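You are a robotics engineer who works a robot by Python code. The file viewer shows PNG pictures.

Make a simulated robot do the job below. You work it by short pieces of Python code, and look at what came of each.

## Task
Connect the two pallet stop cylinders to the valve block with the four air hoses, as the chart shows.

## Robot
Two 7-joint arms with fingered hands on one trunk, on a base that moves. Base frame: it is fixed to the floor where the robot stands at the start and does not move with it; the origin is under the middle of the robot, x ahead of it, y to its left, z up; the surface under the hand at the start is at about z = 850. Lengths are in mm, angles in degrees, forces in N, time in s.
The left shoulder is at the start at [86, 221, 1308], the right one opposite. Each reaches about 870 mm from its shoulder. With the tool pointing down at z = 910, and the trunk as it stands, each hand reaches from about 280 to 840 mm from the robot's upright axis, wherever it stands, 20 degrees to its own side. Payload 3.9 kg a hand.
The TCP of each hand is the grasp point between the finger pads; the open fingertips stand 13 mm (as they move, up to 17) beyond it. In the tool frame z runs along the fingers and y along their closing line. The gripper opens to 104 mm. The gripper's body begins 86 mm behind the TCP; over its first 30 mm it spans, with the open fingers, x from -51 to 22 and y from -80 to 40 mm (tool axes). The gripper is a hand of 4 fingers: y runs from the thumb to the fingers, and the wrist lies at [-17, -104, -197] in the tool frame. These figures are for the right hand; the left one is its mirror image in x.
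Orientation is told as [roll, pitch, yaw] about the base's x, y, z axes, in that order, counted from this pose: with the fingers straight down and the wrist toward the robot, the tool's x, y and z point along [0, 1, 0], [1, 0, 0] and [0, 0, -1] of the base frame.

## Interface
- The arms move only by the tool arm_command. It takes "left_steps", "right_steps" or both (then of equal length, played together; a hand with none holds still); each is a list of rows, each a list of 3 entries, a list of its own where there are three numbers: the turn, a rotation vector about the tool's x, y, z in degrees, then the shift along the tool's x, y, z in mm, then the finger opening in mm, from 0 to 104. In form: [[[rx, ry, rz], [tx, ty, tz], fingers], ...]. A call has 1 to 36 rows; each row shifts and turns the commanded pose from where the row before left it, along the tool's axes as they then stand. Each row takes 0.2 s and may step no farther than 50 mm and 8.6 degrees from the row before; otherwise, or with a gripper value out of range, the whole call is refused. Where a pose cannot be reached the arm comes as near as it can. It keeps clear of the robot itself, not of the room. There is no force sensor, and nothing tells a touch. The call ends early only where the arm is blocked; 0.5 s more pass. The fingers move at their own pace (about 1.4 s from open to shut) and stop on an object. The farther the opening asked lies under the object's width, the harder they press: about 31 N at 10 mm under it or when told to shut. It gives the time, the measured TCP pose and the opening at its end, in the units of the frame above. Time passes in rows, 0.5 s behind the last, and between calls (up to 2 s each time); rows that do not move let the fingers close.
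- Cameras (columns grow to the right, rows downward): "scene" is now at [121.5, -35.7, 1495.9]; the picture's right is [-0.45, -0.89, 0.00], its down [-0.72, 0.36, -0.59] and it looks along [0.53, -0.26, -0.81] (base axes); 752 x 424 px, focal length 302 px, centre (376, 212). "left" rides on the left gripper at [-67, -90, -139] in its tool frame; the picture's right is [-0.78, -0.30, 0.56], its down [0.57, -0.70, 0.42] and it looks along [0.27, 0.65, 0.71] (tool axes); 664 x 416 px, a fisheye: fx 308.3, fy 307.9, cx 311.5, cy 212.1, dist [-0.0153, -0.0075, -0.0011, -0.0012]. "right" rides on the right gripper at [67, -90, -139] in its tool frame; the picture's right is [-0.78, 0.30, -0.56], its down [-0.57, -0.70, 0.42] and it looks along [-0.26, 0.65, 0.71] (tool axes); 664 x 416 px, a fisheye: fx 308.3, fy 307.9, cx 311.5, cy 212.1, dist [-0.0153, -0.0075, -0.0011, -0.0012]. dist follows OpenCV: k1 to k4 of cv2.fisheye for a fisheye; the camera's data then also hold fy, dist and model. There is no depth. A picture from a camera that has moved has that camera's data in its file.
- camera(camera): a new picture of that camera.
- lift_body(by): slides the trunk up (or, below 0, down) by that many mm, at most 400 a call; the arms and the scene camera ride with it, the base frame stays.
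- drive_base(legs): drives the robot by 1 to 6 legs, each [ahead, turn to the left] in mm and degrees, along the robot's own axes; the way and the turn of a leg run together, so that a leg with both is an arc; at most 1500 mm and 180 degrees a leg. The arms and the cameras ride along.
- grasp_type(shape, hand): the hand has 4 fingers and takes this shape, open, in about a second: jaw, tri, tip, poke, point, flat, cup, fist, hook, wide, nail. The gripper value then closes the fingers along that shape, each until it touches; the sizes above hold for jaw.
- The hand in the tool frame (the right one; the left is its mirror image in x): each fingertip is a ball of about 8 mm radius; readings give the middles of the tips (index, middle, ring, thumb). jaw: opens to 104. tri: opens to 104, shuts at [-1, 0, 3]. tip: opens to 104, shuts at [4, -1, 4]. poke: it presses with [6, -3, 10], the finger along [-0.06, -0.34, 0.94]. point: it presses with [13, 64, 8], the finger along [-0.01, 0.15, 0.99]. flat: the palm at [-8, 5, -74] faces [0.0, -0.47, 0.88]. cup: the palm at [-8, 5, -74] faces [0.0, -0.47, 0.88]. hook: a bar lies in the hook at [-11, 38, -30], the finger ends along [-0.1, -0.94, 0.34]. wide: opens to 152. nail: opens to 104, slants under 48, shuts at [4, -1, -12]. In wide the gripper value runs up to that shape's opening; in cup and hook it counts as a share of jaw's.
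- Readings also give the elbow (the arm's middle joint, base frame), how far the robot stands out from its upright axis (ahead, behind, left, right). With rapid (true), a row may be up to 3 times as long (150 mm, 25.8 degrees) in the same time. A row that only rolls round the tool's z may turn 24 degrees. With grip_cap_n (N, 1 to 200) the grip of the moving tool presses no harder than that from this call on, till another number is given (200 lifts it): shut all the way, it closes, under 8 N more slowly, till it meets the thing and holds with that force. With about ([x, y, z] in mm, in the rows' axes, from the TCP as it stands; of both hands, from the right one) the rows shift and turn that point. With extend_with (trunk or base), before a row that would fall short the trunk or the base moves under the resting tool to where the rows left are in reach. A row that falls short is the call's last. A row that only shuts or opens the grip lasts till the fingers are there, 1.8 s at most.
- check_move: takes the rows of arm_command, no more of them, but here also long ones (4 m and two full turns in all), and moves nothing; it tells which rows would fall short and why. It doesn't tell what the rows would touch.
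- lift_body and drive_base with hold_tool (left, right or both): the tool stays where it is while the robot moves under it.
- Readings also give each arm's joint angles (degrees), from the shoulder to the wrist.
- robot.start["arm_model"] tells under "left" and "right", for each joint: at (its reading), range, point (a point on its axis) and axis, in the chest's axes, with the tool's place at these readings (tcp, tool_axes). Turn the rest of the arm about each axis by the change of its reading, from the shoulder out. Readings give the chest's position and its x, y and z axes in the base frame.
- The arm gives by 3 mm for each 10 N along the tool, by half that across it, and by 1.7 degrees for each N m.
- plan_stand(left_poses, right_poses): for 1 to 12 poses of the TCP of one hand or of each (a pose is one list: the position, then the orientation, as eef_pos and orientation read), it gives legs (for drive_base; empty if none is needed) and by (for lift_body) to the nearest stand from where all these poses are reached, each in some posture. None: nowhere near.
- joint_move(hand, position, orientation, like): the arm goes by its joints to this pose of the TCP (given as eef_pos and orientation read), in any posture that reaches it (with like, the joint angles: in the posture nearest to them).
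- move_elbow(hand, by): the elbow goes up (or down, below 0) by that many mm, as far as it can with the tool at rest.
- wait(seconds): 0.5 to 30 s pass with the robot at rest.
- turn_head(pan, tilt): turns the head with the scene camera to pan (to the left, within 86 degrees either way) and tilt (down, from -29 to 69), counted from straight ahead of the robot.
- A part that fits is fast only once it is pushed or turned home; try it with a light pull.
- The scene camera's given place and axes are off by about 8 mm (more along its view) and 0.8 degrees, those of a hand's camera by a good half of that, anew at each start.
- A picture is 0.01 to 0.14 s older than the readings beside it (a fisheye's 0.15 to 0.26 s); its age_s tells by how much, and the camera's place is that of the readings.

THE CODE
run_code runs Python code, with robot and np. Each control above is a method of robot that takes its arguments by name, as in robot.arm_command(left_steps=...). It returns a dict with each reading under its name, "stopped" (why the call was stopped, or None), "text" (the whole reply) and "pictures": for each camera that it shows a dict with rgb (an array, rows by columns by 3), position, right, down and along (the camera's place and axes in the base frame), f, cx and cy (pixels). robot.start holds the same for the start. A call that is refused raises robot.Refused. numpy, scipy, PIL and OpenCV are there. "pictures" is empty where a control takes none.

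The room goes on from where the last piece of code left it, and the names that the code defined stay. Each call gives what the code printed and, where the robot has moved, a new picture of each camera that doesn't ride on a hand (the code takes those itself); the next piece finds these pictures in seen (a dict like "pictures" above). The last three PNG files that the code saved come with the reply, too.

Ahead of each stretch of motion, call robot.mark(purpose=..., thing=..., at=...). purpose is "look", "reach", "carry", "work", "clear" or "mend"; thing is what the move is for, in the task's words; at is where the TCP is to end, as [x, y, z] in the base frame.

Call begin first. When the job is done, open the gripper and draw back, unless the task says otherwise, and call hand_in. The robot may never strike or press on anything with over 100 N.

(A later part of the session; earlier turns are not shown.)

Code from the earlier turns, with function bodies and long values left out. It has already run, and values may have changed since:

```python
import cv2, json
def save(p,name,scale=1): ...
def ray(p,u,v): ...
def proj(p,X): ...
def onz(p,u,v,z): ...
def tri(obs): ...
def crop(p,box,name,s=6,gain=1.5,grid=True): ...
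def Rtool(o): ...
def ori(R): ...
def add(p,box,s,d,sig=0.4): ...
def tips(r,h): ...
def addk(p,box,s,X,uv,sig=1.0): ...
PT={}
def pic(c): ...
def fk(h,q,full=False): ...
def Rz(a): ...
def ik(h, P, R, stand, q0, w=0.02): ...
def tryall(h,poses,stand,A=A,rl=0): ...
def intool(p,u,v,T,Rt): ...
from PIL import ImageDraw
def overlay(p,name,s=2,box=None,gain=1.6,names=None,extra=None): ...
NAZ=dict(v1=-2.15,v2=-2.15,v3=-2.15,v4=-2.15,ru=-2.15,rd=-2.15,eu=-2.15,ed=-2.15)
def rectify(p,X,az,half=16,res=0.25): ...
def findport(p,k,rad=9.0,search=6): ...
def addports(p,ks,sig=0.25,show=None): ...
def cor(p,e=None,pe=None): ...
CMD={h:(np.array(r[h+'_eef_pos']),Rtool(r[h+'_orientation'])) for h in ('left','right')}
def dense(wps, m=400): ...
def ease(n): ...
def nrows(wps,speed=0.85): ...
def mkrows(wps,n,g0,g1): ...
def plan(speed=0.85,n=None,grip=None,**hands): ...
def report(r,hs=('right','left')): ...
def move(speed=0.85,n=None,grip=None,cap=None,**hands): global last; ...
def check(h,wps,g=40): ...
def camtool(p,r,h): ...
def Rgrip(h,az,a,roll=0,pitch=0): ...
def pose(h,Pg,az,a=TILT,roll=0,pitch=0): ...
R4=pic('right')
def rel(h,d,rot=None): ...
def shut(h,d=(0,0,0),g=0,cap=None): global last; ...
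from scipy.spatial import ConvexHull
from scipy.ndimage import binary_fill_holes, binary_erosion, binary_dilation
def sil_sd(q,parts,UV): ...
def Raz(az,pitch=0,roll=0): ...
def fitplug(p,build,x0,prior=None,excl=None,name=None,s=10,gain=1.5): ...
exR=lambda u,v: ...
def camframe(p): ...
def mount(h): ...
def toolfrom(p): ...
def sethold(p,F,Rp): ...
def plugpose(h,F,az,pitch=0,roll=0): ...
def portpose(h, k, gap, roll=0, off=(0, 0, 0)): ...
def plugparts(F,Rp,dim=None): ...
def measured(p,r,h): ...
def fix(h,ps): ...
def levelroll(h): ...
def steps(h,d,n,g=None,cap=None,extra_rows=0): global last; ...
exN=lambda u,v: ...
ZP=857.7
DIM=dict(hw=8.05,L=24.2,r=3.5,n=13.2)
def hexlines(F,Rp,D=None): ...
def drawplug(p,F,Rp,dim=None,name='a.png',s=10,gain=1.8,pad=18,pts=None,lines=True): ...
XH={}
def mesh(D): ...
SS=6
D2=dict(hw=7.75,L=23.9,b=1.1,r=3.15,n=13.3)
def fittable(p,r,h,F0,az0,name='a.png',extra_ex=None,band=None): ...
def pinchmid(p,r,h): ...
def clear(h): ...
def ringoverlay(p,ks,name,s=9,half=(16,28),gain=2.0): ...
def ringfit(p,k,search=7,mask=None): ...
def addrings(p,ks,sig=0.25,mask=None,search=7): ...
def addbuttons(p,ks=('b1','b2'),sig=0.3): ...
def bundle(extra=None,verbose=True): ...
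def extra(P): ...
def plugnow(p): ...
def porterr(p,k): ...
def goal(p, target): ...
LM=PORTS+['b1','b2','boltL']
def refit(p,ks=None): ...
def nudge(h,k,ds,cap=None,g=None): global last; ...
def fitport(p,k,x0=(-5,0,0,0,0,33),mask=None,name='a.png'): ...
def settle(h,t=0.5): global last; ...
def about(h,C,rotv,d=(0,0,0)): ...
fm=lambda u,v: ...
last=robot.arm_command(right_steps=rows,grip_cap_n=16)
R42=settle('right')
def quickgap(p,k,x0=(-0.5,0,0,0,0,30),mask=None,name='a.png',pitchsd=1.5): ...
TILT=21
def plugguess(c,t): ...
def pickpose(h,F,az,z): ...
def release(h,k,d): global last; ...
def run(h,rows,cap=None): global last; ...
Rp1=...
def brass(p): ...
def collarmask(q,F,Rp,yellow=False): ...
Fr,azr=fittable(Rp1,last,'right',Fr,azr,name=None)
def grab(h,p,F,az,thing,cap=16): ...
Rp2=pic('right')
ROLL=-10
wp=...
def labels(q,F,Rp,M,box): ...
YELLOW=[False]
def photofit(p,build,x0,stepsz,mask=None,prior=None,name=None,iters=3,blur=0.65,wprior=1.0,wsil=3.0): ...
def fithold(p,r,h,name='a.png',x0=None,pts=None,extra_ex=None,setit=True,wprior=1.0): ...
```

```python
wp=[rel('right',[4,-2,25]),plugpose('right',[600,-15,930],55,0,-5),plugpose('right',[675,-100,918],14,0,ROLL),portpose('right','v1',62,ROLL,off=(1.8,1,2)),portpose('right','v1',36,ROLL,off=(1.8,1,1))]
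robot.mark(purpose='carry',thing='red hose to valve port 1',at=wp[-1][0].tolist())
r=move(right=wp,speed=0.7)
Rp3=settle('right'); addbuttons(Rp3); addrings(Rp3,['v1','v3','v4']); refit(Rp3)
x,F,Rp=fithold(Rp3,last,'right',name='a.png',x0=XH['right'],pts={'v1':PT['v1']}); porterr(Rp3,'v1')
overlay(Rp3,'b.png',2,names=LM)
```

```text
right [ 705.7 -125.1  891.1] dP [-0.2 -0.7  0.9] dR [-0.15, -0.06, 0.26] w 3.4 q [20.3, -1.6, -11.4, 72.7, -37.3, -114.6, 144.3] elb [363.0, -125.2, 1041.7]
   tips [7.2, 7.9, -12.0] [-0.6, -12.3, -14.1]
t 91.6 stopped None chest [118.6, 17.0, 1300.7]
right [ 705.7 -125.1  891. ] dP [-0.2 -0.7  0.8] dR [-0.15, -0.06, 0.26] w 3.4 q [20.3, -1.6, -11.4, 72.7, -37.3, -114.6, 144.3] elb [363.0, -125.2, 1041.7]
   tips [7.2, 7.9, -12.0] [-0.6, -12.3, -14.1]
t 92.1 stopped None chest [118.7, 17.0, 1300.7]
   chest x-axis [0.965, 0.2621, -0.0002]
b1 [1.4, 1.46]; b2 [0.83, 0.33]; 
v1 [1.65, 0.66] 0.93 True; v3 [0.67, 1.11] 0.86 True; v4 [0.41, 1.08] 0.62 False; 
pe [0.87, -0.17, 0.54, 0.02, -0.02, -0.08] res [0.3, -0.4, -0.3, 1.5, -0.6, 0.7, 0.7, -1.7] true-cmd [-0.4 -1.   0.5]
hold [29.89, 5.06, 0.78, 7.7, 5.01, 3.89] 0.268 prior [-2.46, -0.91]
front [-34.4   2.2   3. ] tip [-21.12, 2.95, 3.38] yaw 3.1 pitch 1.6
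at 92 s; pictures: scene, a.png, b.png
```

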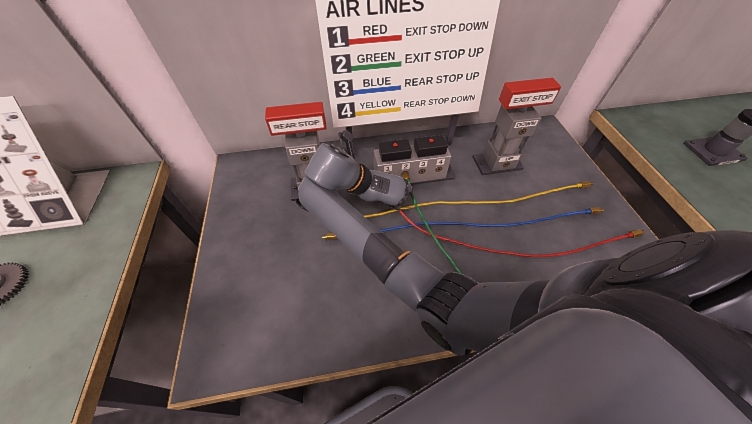

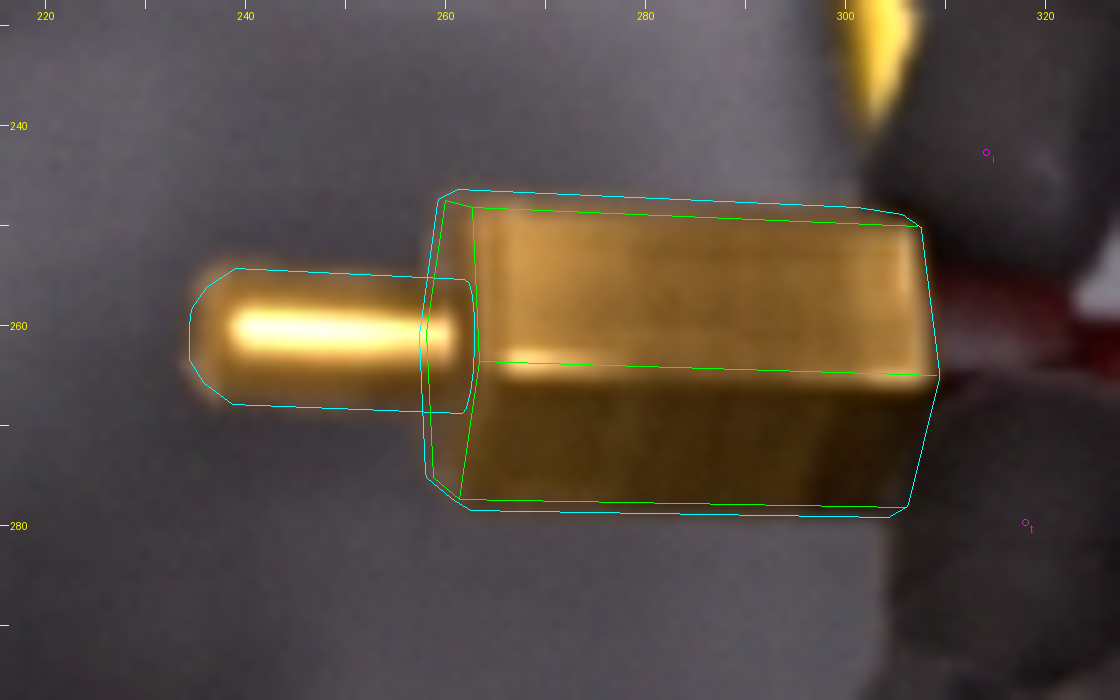

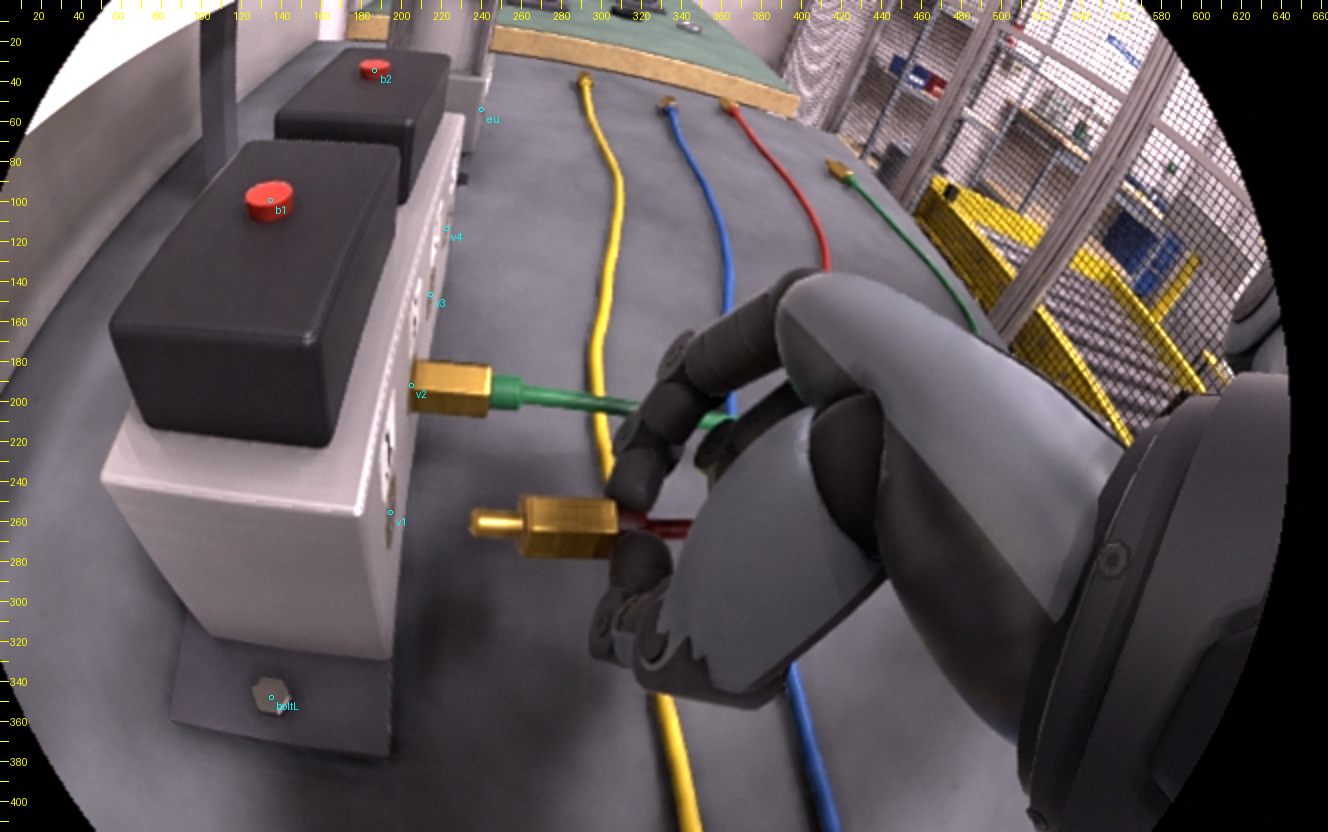

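```python
ROLL=-6
tg=goal(Rp3,portpose('right','v1',16.0,ROLL))
check('right',[tg,(tg[0]+[23,3,0],tg[1])],0)
r=move(right=[tg],n=4)
Rp4=settle('right'); addbuttons(Rp4); refit(Rp4)
x,F,Rp=fithold(Rp4,last,'right',name='a.png',x0=XH['right'],pts={'v1':PT['v1']},extra_ex=lambda u,v:u<proj(cor(Rp4),PT['v1'])[0]+3); porterr(Rp4,'v1')
overlay(Rp4,'b.png',3,(60,0,400,416),names=LM)
```

```text
every row is in reach
right fingertips at the last pose, as now bent (base frame): [[746.0, -130.0, 902.0], [722.0, -107.0, 939.0], [706.0, -95.0, 940.0], [747.0, -109.0, 901.0]]
right [ 721.7 -125.9  888.5] dP [-2.  -1.1  0.7] dR [0.14, -0.04, 0.22] w 3.4 q [24.9, -1.8, -6.7, 68.5, -33.4, -114.2, 144.8] elb [384.0, -118.4, 1050.2]
   tips [7.2, 7.9, -12.0] [-0.6, -12.3, -14.1]
t 93.4 stopped None chest [118.8, 17.1, 1300.7]
right [ 722.2 -124.7  888.5] dP [-1.5  0.1  0.7] dR [0.09, -0.13, 0.22] w 3.4 q [25.0, -1.8, -6.7, 68.3, -33.4, -114.1, 144.8] elb [384.1, -119.5, 1052.1]
   tips [7.2, 7.9, -12.0] [-0.6, -12.3, -14.1]
t 94.0 stopped None chest [118.7, 17.0, 1300.7]
   chest x-axis [0.965, 0.2621, -0.0002]
b1 [5.21, 1.87]; b2 [3.19, 0.89]; 
pe [2.01, -0.55, 0.42, 0.04, -0.04, 0.02] res [-0.1, -0.2, 0.1, 0.2] true-cmd [-1.  -1.2 -0.2]
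hold [29.6, 5.04, 0.49, 8.23, 6.67, 4.5] 0.306 prior [-1.86, -1.65]
front [-16.9  -0.4  -1. ] tip [-3.61, -0.19, -0.6] yaw 0.7 pitch 1.6
at 94 s; pictures: scene, a.png, b.png
```

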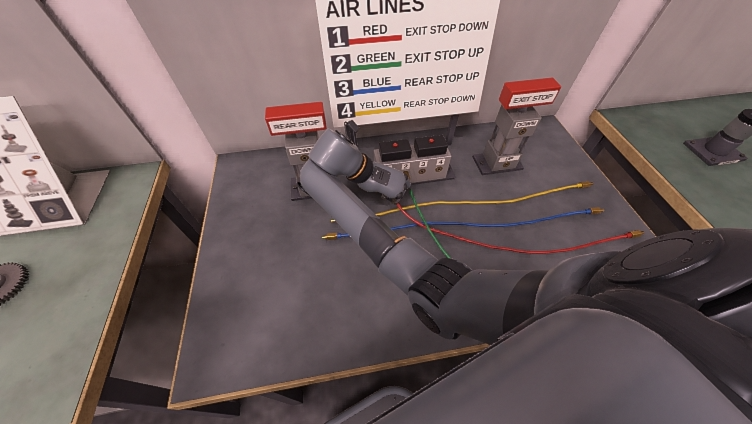

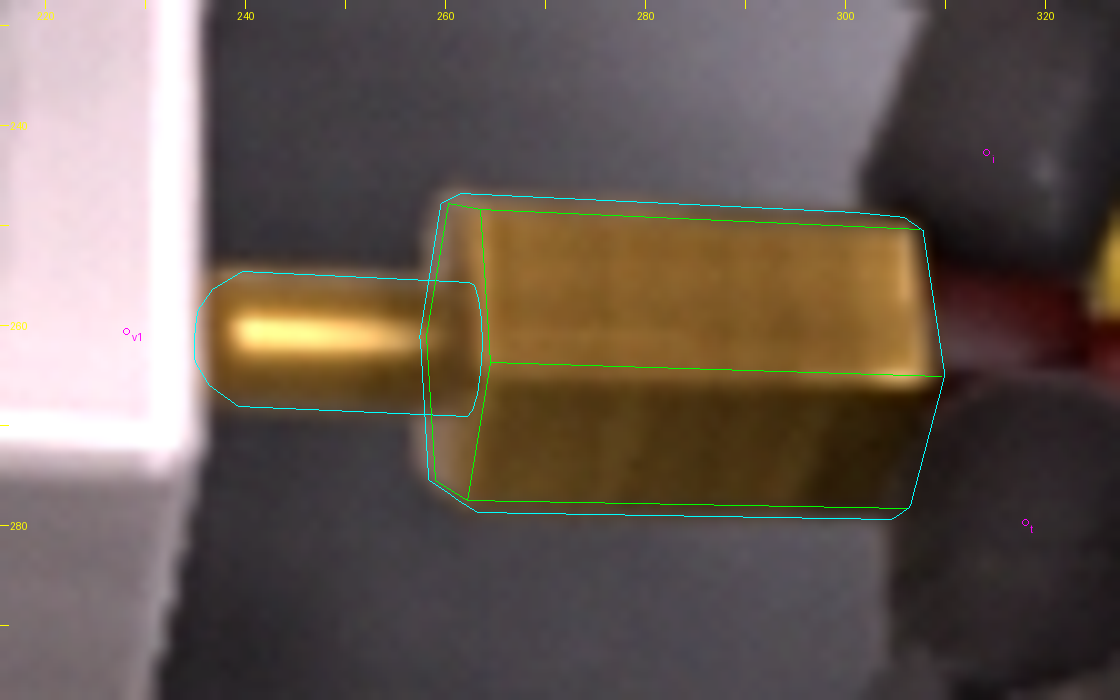

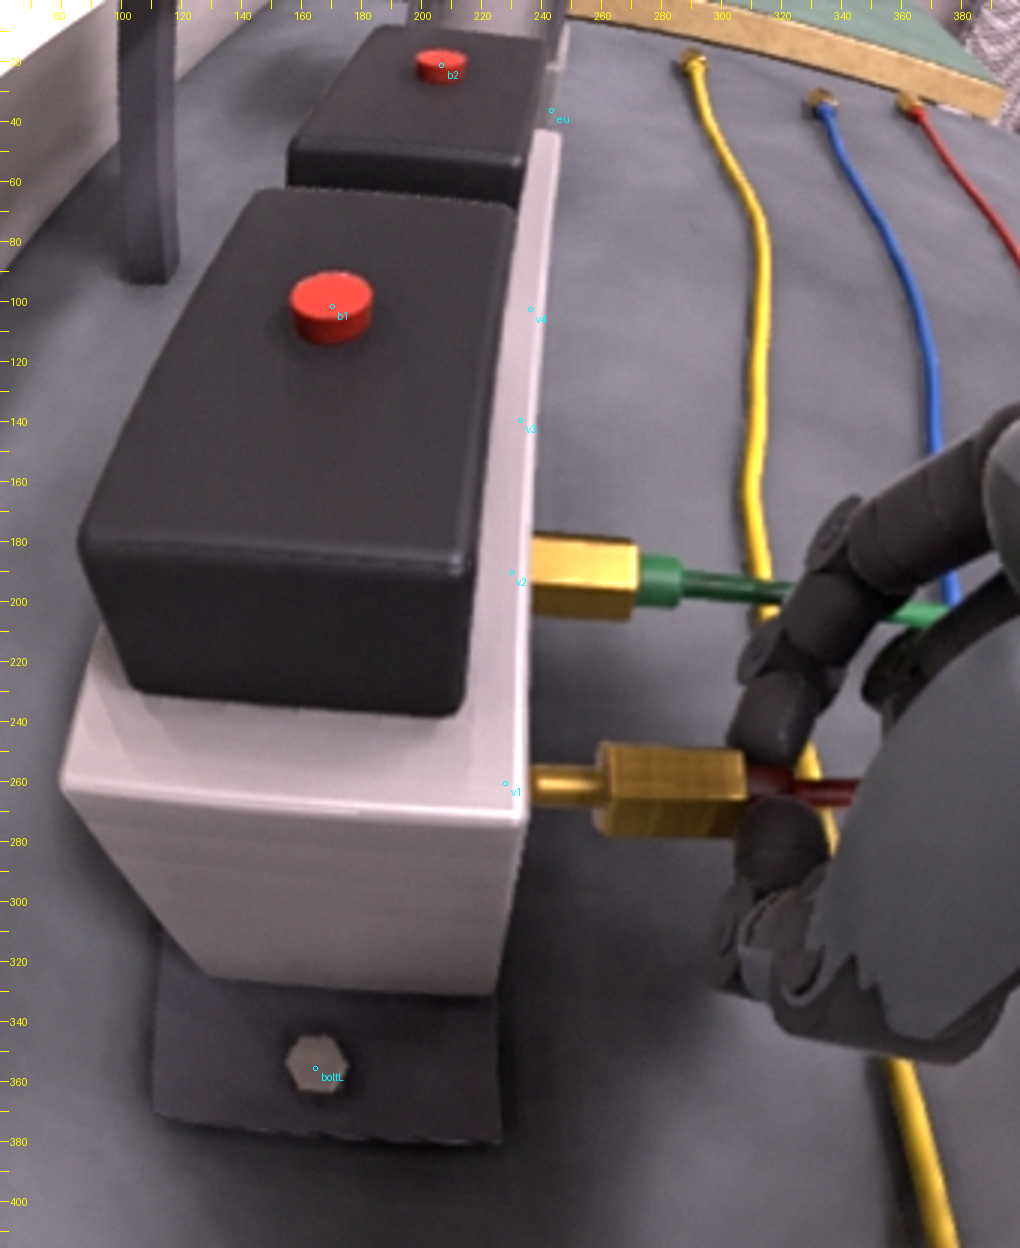

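```python
h='right'
robot.mark(purpose='work',thing='red hose plug into valve port 1',at=(CMD[h][0]+Raz(NAZ['v1'])@[22,0,0]).tolist())
nudge(h,'v1',[[1.2,.3,.8],[2.6,0,0],[3,0,0],[3,0,0]],cap=16)
Rp5=settle(h); addrings(Rp5,['v3','v4']); addbuttons(Rp5); refit(Rp5); porterr(Rp5,'v1')
x=quickgap(Rp5,'v1',x0=(-7,0,0,0,0,3),mask=fm)
```

```text
right [ 730.7 -126.6  889.5] dP [-2.8 -1.7  0.9] dR [0.1, 0.09, 0.12] w 3.0 q [26.7, -1.4, -6.1, 66.1, -32.8, -113.6, 145.0] elb [394.4, -119.1, 1055.5]
   tips [7.2, 7.9, -12.0] [-0.6, -12.3, -14.1]
t 95.2 stopped None chest [117.3, 14.9, 1300.5]
right [ 731.2 -127.   889.3] dP [-2.3 -2.1  0.7] dR [0.1, 0.09, 0.02] w 2.6 q [26.7, -1.4, -6.0, 66.1, -32.8, -113.5, 145.0] elb [391.9, -116.0, 1055.3]
   tips [7.4, 6.9, -11.2] [-2.0, -11.3, -14.1]
t 95.8 stopped None chest [117.6, 14.7, 1300.5]
   chest x-axis [0.9651, 0.2619, 0.0004]
v3 [5.84, -4.05] 0.47 False; v4 [4.93, 3.19] 0.46 False; 
b1 [1.66, -1.98]; b2 [1.17, -1.41]; 
pe [0.54, 0.07, -0.71, 0.07, -0.01, 0.0] res [-0.1, -0.1, 0.0, 0.2] true-cmd [-2.8 -2.8 -0.2]
front [-8.9 -1.8 -0.2] tip [4.38, -1.72, 0.17] yaw 0.5 pitch 1.6
v1 gap/y/z/yaw/pitch/roll [-9.77, -0.54, -0.07, 2.27, 0.24, 0.25] 0.171
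at 96 s; pictures: scene, a.png
```

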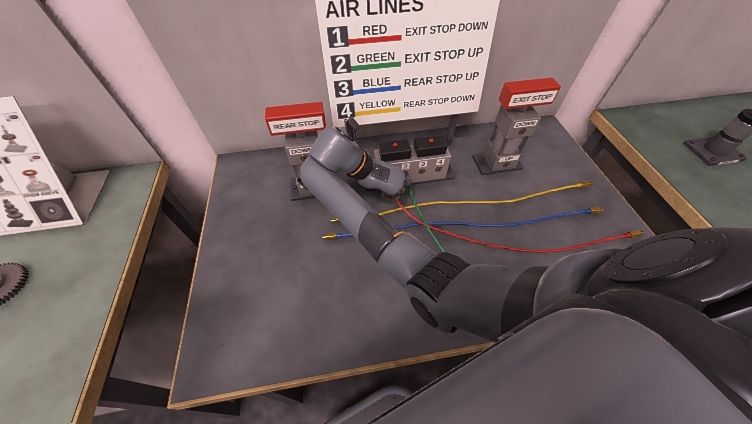

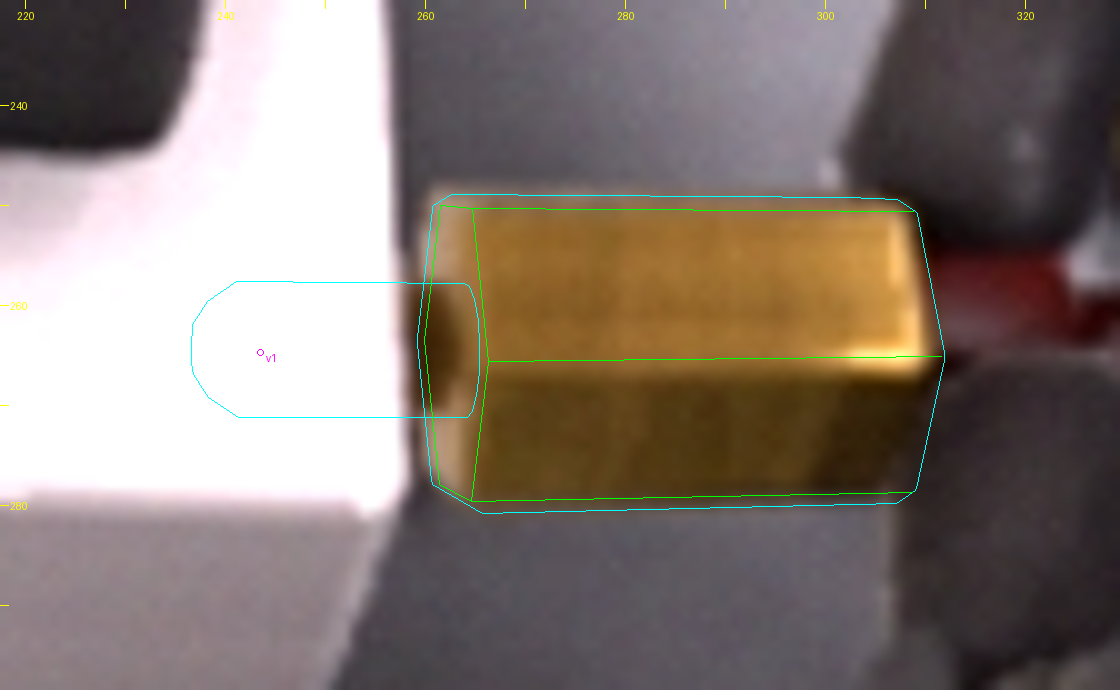

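```python
overlay(Rp5,'a.png',s=2,gain=1.8,names=['v1','v2','v3','v4','b1','b2'])
crop(Rp5,(220,170,400,340),'b.png',s=6,gain=2.2)
crop(Rp4,(220,170,400,340),'c.png',s=6,gain=2.2)
print(last['right_fingertips']); T,Rt=toolfrom(Rp5); Rn=Raz(NAZ['v1'])
for t in last['right_fingertips']: print(Rn.T@(T+Rt@np.array(t)-PT['v1']))
print('true-cmd before',toolfrom(Rp4)[0]-(CMD['right'][0]-Rn@[9.8,.3,.8]))
```

```text
[[7.4, 6.9, -11.2], [-10.9, -1.5, -57.6], [-29.5, -5.0, -63.7], [-2.0, -11.3, -14.1]]
[-39.5 -12.5   1.8]
[-64.1   9.3  40.3]
[-80.1  21.   40.4]
[-40.3   8.2   1.5]
true-cmd before [-1.  -1.2 -0.2]
at 96 s; pictures: a.png, b.png, c.png
```

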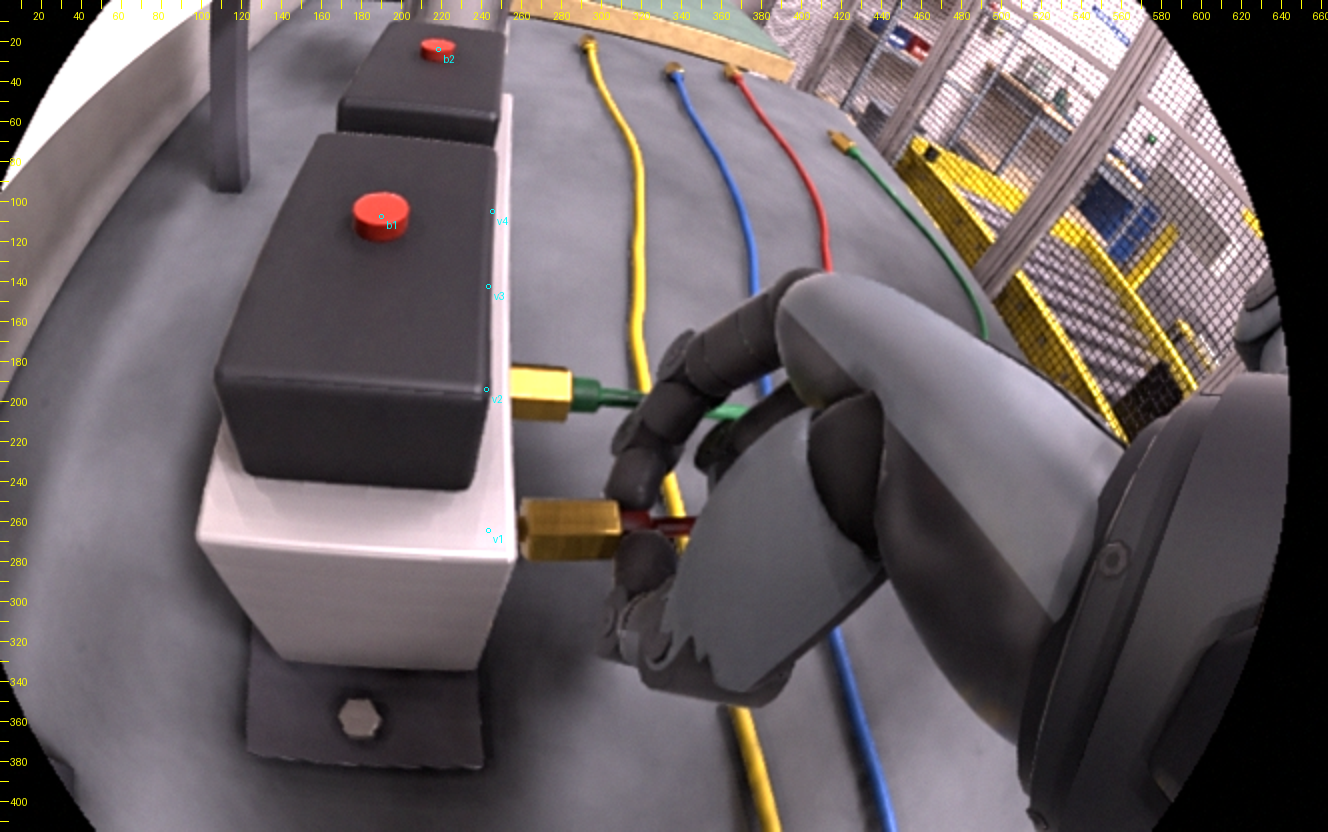

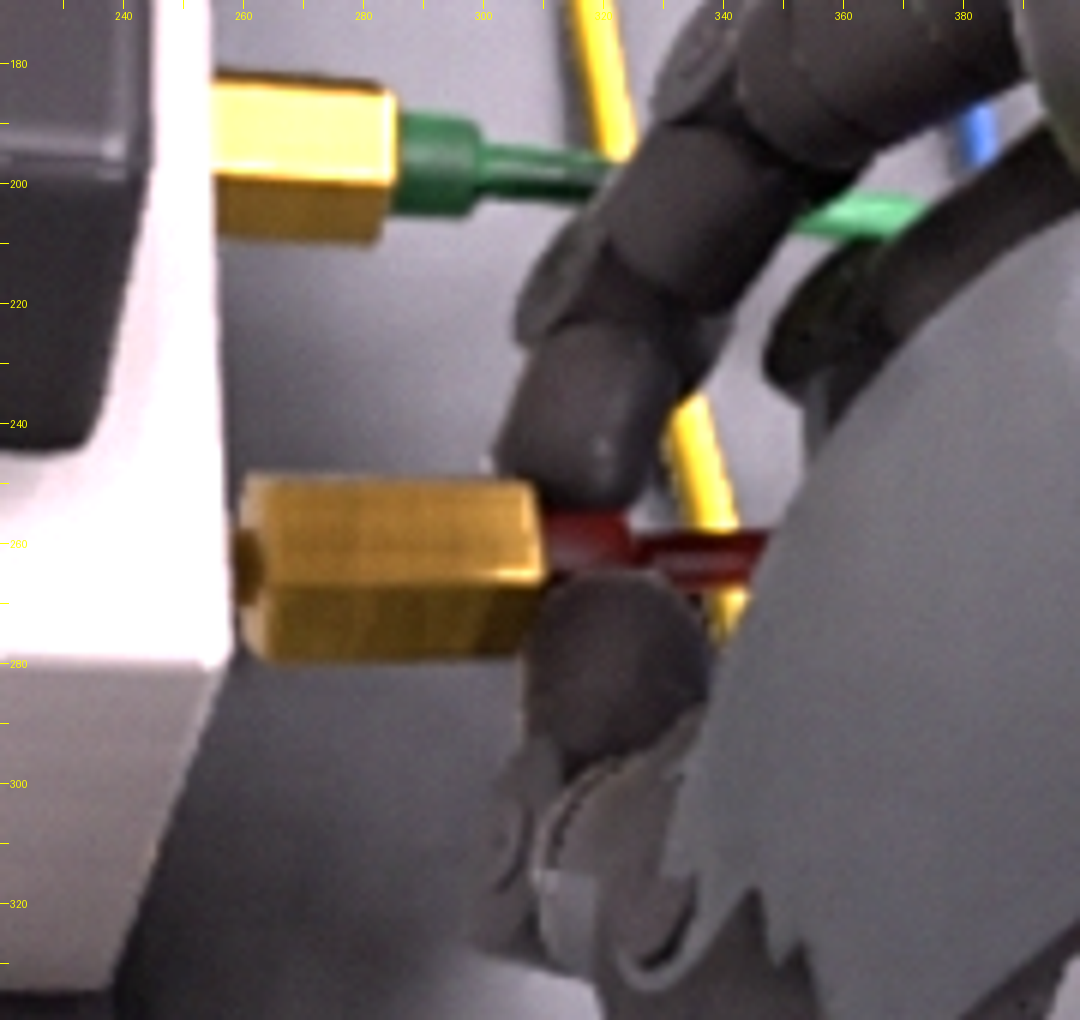

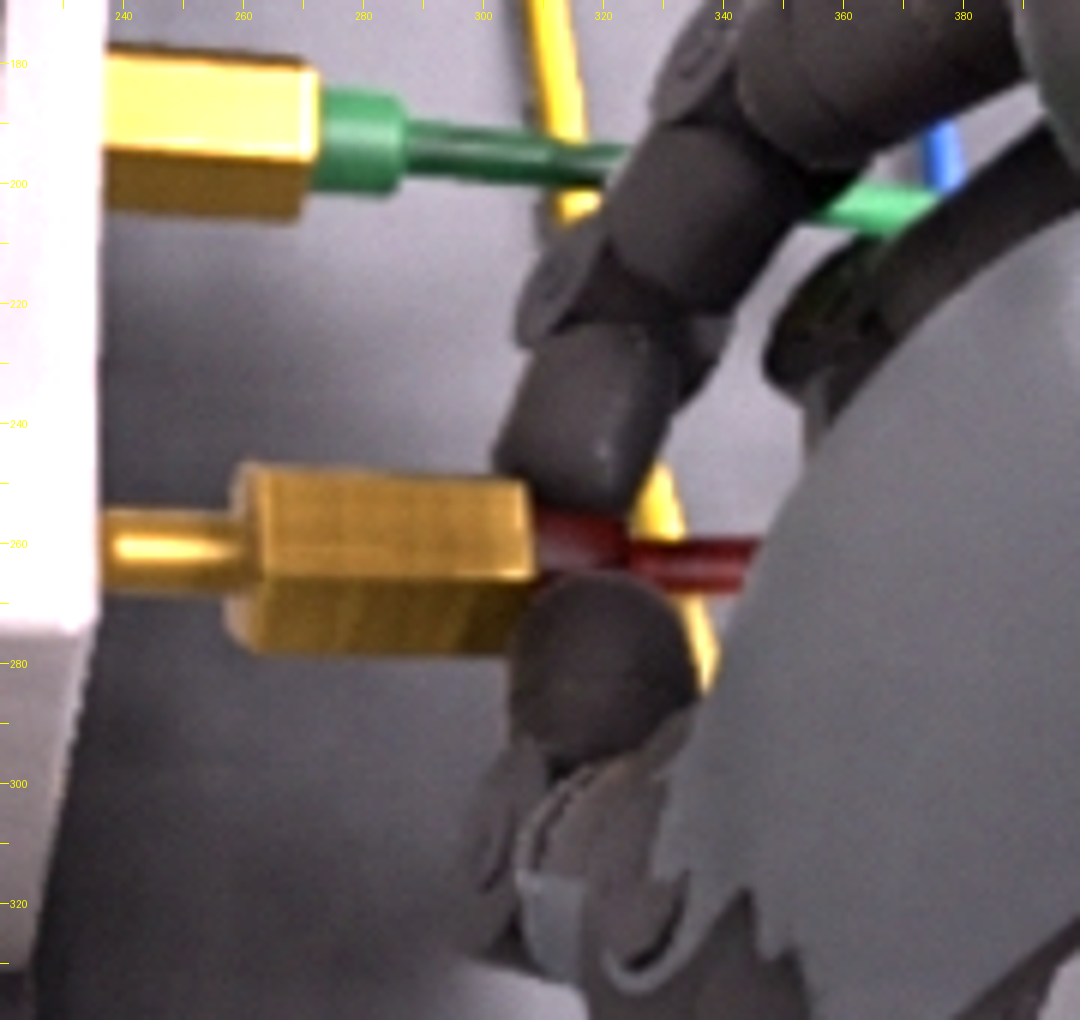

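```python
nudge(h,'v1',[[.4,1.1,.2],[1.0,.4,0]],cap=20)
Rp6=settle(h); addbuttons(Rp6); refit(Rp6); porterr(Rp6,'v1')
x=quickgap(Rp6,'v1',x0=(-8,0,0,0,0,3),mask=fm)
```

```text
right [ 730.9 -127.2  890. ] dP [-4.1 -3.8  1.2] dR [0.1, 0.09, 0.02] w 2.0 q [27.1, -1.5, -5.9, 65.7, -32.7, -113.5, 145.1] elb [393.3, -116.2, 1055.9]
   tips [7.4, 6.9, -11.2] [-2.5, -10.6, -14.0]
t 96.4 stopped None chest [117.3, 14.5, 1300.5]
right [ 731.  -127.2  890.1] dP [-4.  -3.8  1.3] dR [0.1, 0.09, 0.02] w 1.3 q [27.1, -1.5, -5.9, 65.7, -32.7, -113.5, 145.1] elb [393.3, -116.2, 1055.9]
   tips [7.4, 6.9, -11.2] [-2.1, -10.6, -13.4]
t 96.9 stopped None chest [117.3, 14.5, 1300.5]
   chest x-axis [0.9651, 0.262, 0.0007]
b1 [1.44, -0.04]; b2 [0.56, 0.07]; 
pe [0.6, 0.21, 0.07, -0.0, -0.01, -0.07] res [-0.2, -0.0, 0.3, 0.0] true-cmd [-3.6 -3.4  0.1]
front [-8.2 -0.9  0.4] tip [5.06, -0.83, 0.72] yaw 0.4 pitch 1.5
v1 gap/y/z/yaw/pitch/roll [-9.49, -0.35, -0.08, 1.84, 0.31, 0.74] 0.146
at 97 s; pictures: scene, a.png
```

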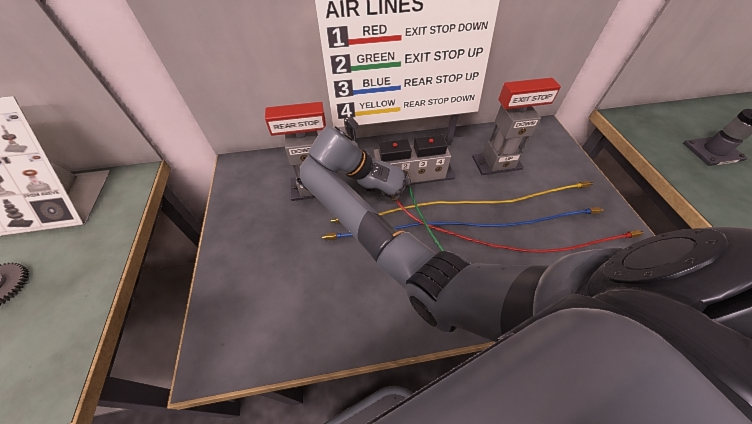

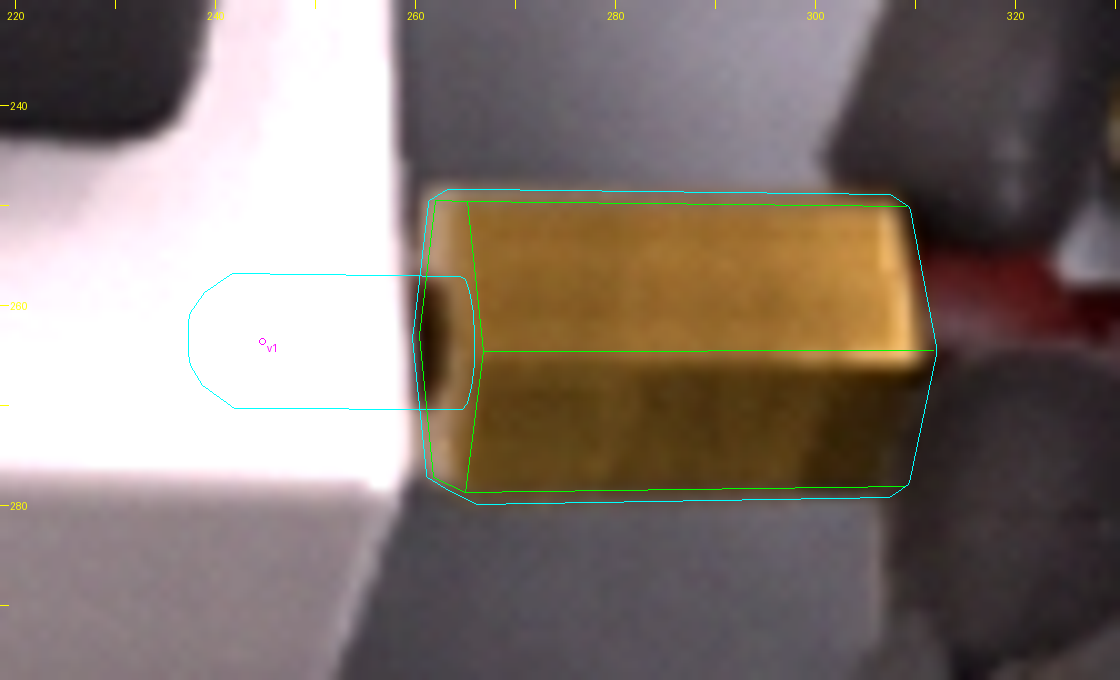

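```python
Sx=pic('scene'); crop(Sx,(255,85,445,225),'a.png',s=7,gain=1.6)
Lx=pic('left'); crop(Lx,(0,0,664,416),'b.png',s=2,gain=1.6)
P=np.array(last['right_eef_pos']); R=Rtool(last['right_orientation'])
print('wrist',P+R@[-17,-104,-197],'cam',P+R@[67,-90,-139]); print(np.round(R,3).tolist())
print(last['text'])
```

```text
wrist [ 714.2    2.8 1071. ] cam [ 793.4  -56.2 1041.7]
[[0.84, -0.474, 0.263], [-0.448, -0.88, -0.157], [0.306, 0.014, -0.952]]
time_s: 96.9
left_eef_pos: [448.2, 468.0, 1150.6]
left_orientation: [0.1, 0.1, 4.8]
left_gripper_width: 98.2
left_shape: tip
left_fingertips: [[-11.7, 58.3, 3.4], [10.8, -3.4, -45.6], [30.5, -6.8, -53.6], [-0.2, -60.1, 0.6]]
left_joint angles: [-1.2, 43.5, 23.0, 141.1, 55.5, -100.9, 14.2]
left_elbow: [93.3, 454.6, 1098.3]
right_eef_pos: [731.0, -127.2, 890.1]
right_orientation: [17.8, -0.8, -118.3]
right_gripper_width: 1.3
right_shape: nail
right_fingertips: [[7.4, 6.9, -11.2], [-10.9, -1.5, -57.6], [-29.5, -5.0, -63.7], [-2.1, -10.6, -13.4]]
right_joint angles: [27.1, -1.5, -5.9, 65.7, -32.7, -113.5, 145.1]
right_elbow: [393.3, -116.2, 1055.9]
trunk travel left (down, up): [-754.0, 186.0]
robot x, y, heading: [116.8, 12.4, 15.2]
stands out: [659.0, 241.0, 508.0, 342.0]
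chest position: [117.3, 14.5, 1300.5]
chest axes: [[0.9651, 0.262, 0.0007], [-0.262, 0.9651, 0.0001], [-0.0006, -0.0003, 1.0]]
head pan, tilt: [-26.5, 53.7]
at 97 s; pictures: a.png, b.png
```

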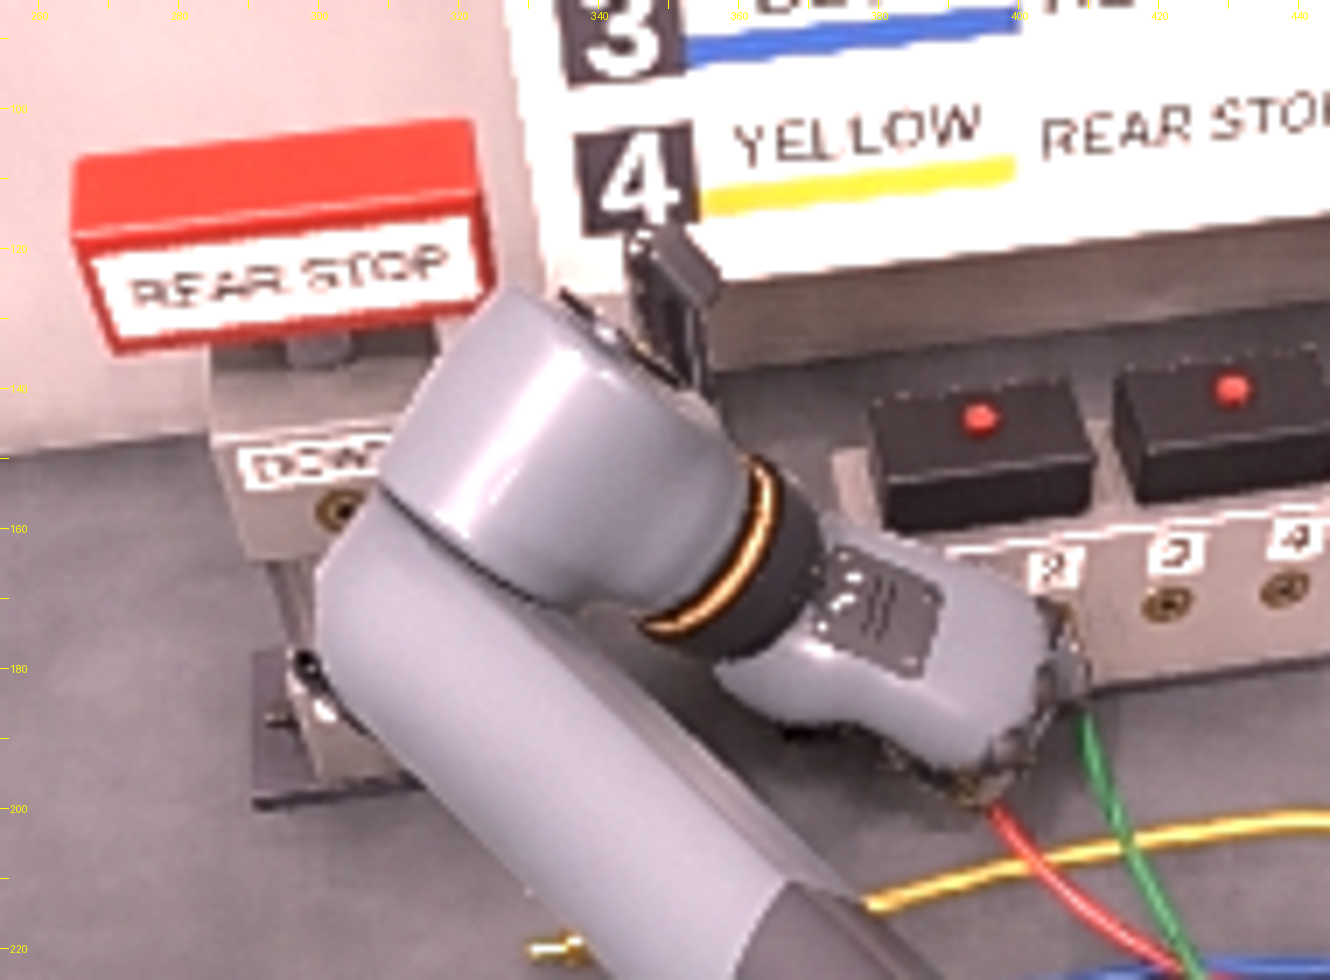

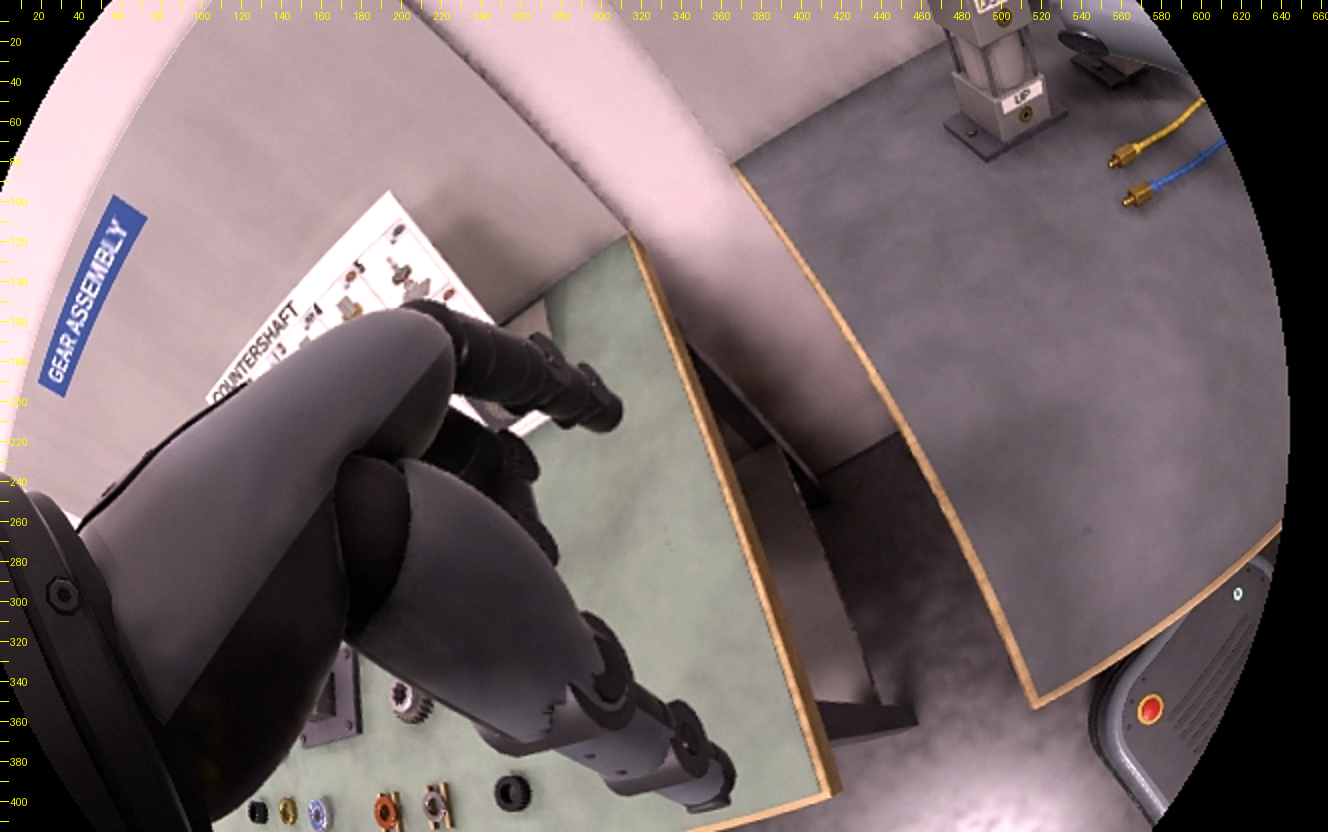

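```python
robot.mark(purpose='mend',thing='red hose plug: ease the wrist off the rear stop',at=(CMD[h][0]+Raz(NAZ['v1'])@[-4.5,-1.5,0]).tolist())
nudge(h,'v1',[[-2.5,-1.5,-.2],[-2.0,0,0]],cap=16)
import json
print(json.dumps(robot.start['arm_model']['right']))
```

```text
right [ 727.7 -124.8  888.8] dP [-2.7 -0.   0.2] dR [0.1, 0.09, 0.12] w 0.7 q [26.1, -1.6, -6.2, 66.9, -33.1, -113.7, 144.9] elb [387.1, -115.8, 1052.9]
   tips [7.4, 6.9, -11.2] [-2.1, -10.6, -13.4]
t 97.9 stopped None chest [119.7, 15.5, 1301.5]
{"at": [5.25, 19.76, 23.28, 143.81, 30.5, -115.17, 4.26], "range": [[-66.0, 170.0], [-23.0, 147.0], [-147.0, 147.0], [2.0, 144.0], [-164.0, 164.0], [-115.0, 115.0], [-172.0, 172.0]], "point": [[69.8, -153.5, 0.1], [71.7, -222.9, 0.2], [79.6, -252.2, -81.1], [125.4, -330.7, -264.4], [199.7, -337.7, -179.5], [311.1, -383.6, 27.8], [344.2, -383.6, -16.1]], "axis": [[0.0, -0.9553, 0.2956], [-0.9958, -0.027, -0.0876], [0.0916, -0.337, -0.9371], [-0.3974, -0.8752, 0.2759], [0.4652, 0.067, 0.8827], [0.0591, -0.9973, 0.0446], [0.6016, -0.0001, -0.7988]], "slides": [false, false, false, false, false, false, false], "tcp": [415.5, -366.8, -168.7], "tool_axes": [[0.0002, 1.0, 0.0001], [1.0, -0.0002, -0.0003], [-0.0003, 0.0001, -1.0]]}
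at 98 s; pictures: scene
```

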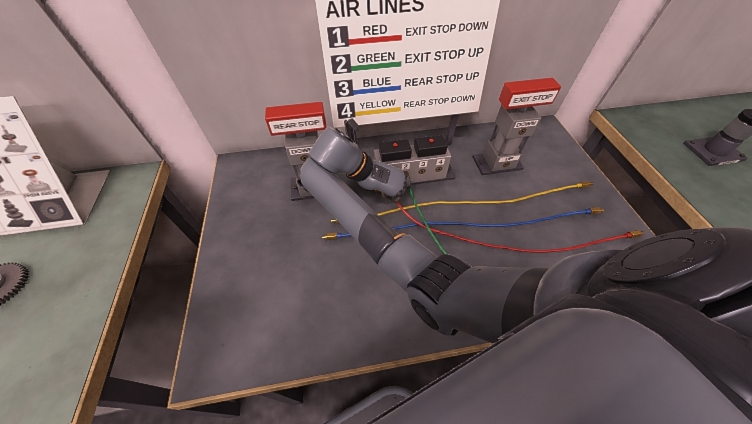

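```python
def armgeo(h,q,stand):
    B=Rz(stand[2]); c=np.array([stand[0],stand[1],stand[3]])
    P,Rt,pts,axs=fk(h,np.array(q,float),True)
    return B@P+c,B@Rt,pts@B.T+c,axs@B.T
def standnow(r=None):
    r=r or last; c=r['chest position']; a=r['chest axes'][0]; return (c[0],c[1],np.degrees(np.arctan2(a[1],a[0])),c[2])
qb=[27.1,-1.5,-5.9,65.7,-32.7,-113.5,145.1]; sb=(117.3,14.5,15.19,1300.5)
P,Rt,pts,axs=armgeo('right',qb,sb); print(P,pts,axs)
W=P+Rt@[-17,-104,-197]; print(W,(W-pts[5])@axs[5], np.cross(W-pts[5],axs[5]))
q=cor(Sx); im=crop(Sx,(255,85,445,225),None,7,1.6); d=ImageDraw.Draw(im)
def dr(Xs,col,box=(255,85),s=7):
    uv=proj(q,np.array(Xs)); d.line([((u-box[0]+.5)*s,(v-box[1]+.5)*s) for u,v in uv],fill=col)
a=axs[5]*np.sign(axs[5][0]); e1=np.cross(a,[0,0,1]); e1/=np.linalg.norm(e1); e2=np.cross(a,e1)
th=np.linspace(0,2*np.pi,40)
for L,col in [(0,(0,255,0)),(-25,(255,255,0)),(50,(0,255,255))]:
    dr(W+a*L+40*(np.outer(np.cos(th),e1)+np.outer(np.sin(th),e2)),col)
dr([W-a*70,W+a*70],(255,0,255))
Rn=Raz(-2.4); c=PT['rd']*[1,1,0]
for z in (1060,1105): dr([c+Rn@[x,y,z] for x,y in [(6,-61),(6,61),(60,61),(60,-61),(6,-61)]],(255,255,255))
im.save('a.png')
```

```text
[ 730.8 -127.   888.7] [[ 224.9 -115.3 1300.6]
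 [ 251.9 -179.2 1302.8]
 [ 286.8 -164.7 1224.6]
 [ 391.3 -117.1 1055.3]
 [ 488.   -65.4 1028.1]
 [ 714.2    2.7 1069.5]
 [ 710.1  -33.2 1028.1]] [[ 0.3 -0.9  0.3]
 [-0.8 -0.4 -0.4]
 [ 0.4  0.2 -0.9]
 [ 0.5 -0.9  0.1]
 [ 0.9  0.5  0. ]
 [ 0.4 -0.7  0.6]
 [-0.1 -0.7 -0.8]]
[ 713.7    2.5 1070. ] 0.20258405092686424 [0.2 0.4 0.4]
at 98 s; pictures: a.png
```

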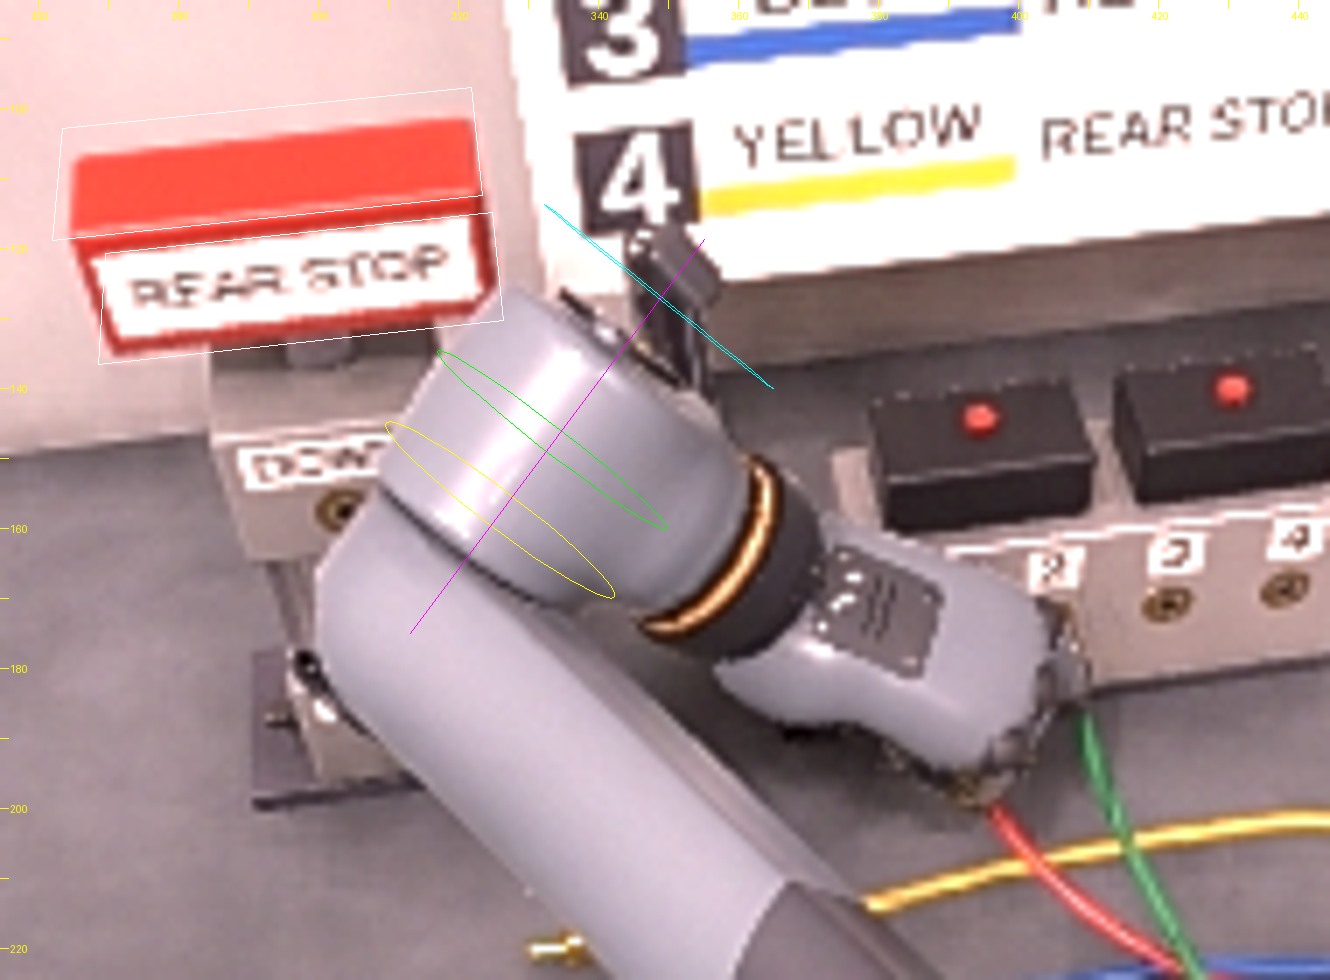

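```python
Rp7=settle(h); addbuttons(Rp7); refit(Rp7); porterr(Rp7,'v1')
x=quickgap(Rp7,'v1',x0=(-11,0,0,0,0,3),mask=fm)
crop(Rp7,(220,200,400,360),'b.png',s=6,gain=2.2)
crop(Rp6,(220,200,400,360),'c.png',s=6,gain=2.2)
```

```text
right [ 727.7 -124.9  888.8] dP [-2.7 -0.1  0.2] dR [0.14, -0.04, 0.12] w 0.7 q [26.1, -1.6, -6.2, 66.9, -33.1, -113.7, 144.9] elb [387.1, -115.8, 1052.9]
   tips [7.4, 6.9, -11.2] [-2.1, -10.6, -13.4]
t 98.4 stopped None chest [119.7, 15.5, 1301.5]
   chest x-axis [0.9651, 0.2621, 0.0]
b1 [1.05, 1.67]; b2 [0.63, 0.45]; 
pe [0.53, -0.89, 0.2, 0.05, -0.02, -0.02] res [-0.1, -0.2, 0.1, 0.3] true-cmd [-2.6 -2.1 -0.6]
front [-11.8  -1.   -0.5] tip [1.46, -0.9, -0.17] yaw 0.6 pitch 1.6
v1 gap/y/z/yaw/pitch/roll [-12.49, 0.41, -0.28, 1.44, 0.5, 0.82] 0.216
at 98 s; pictures: scene, a.png, b.png, c.png
```

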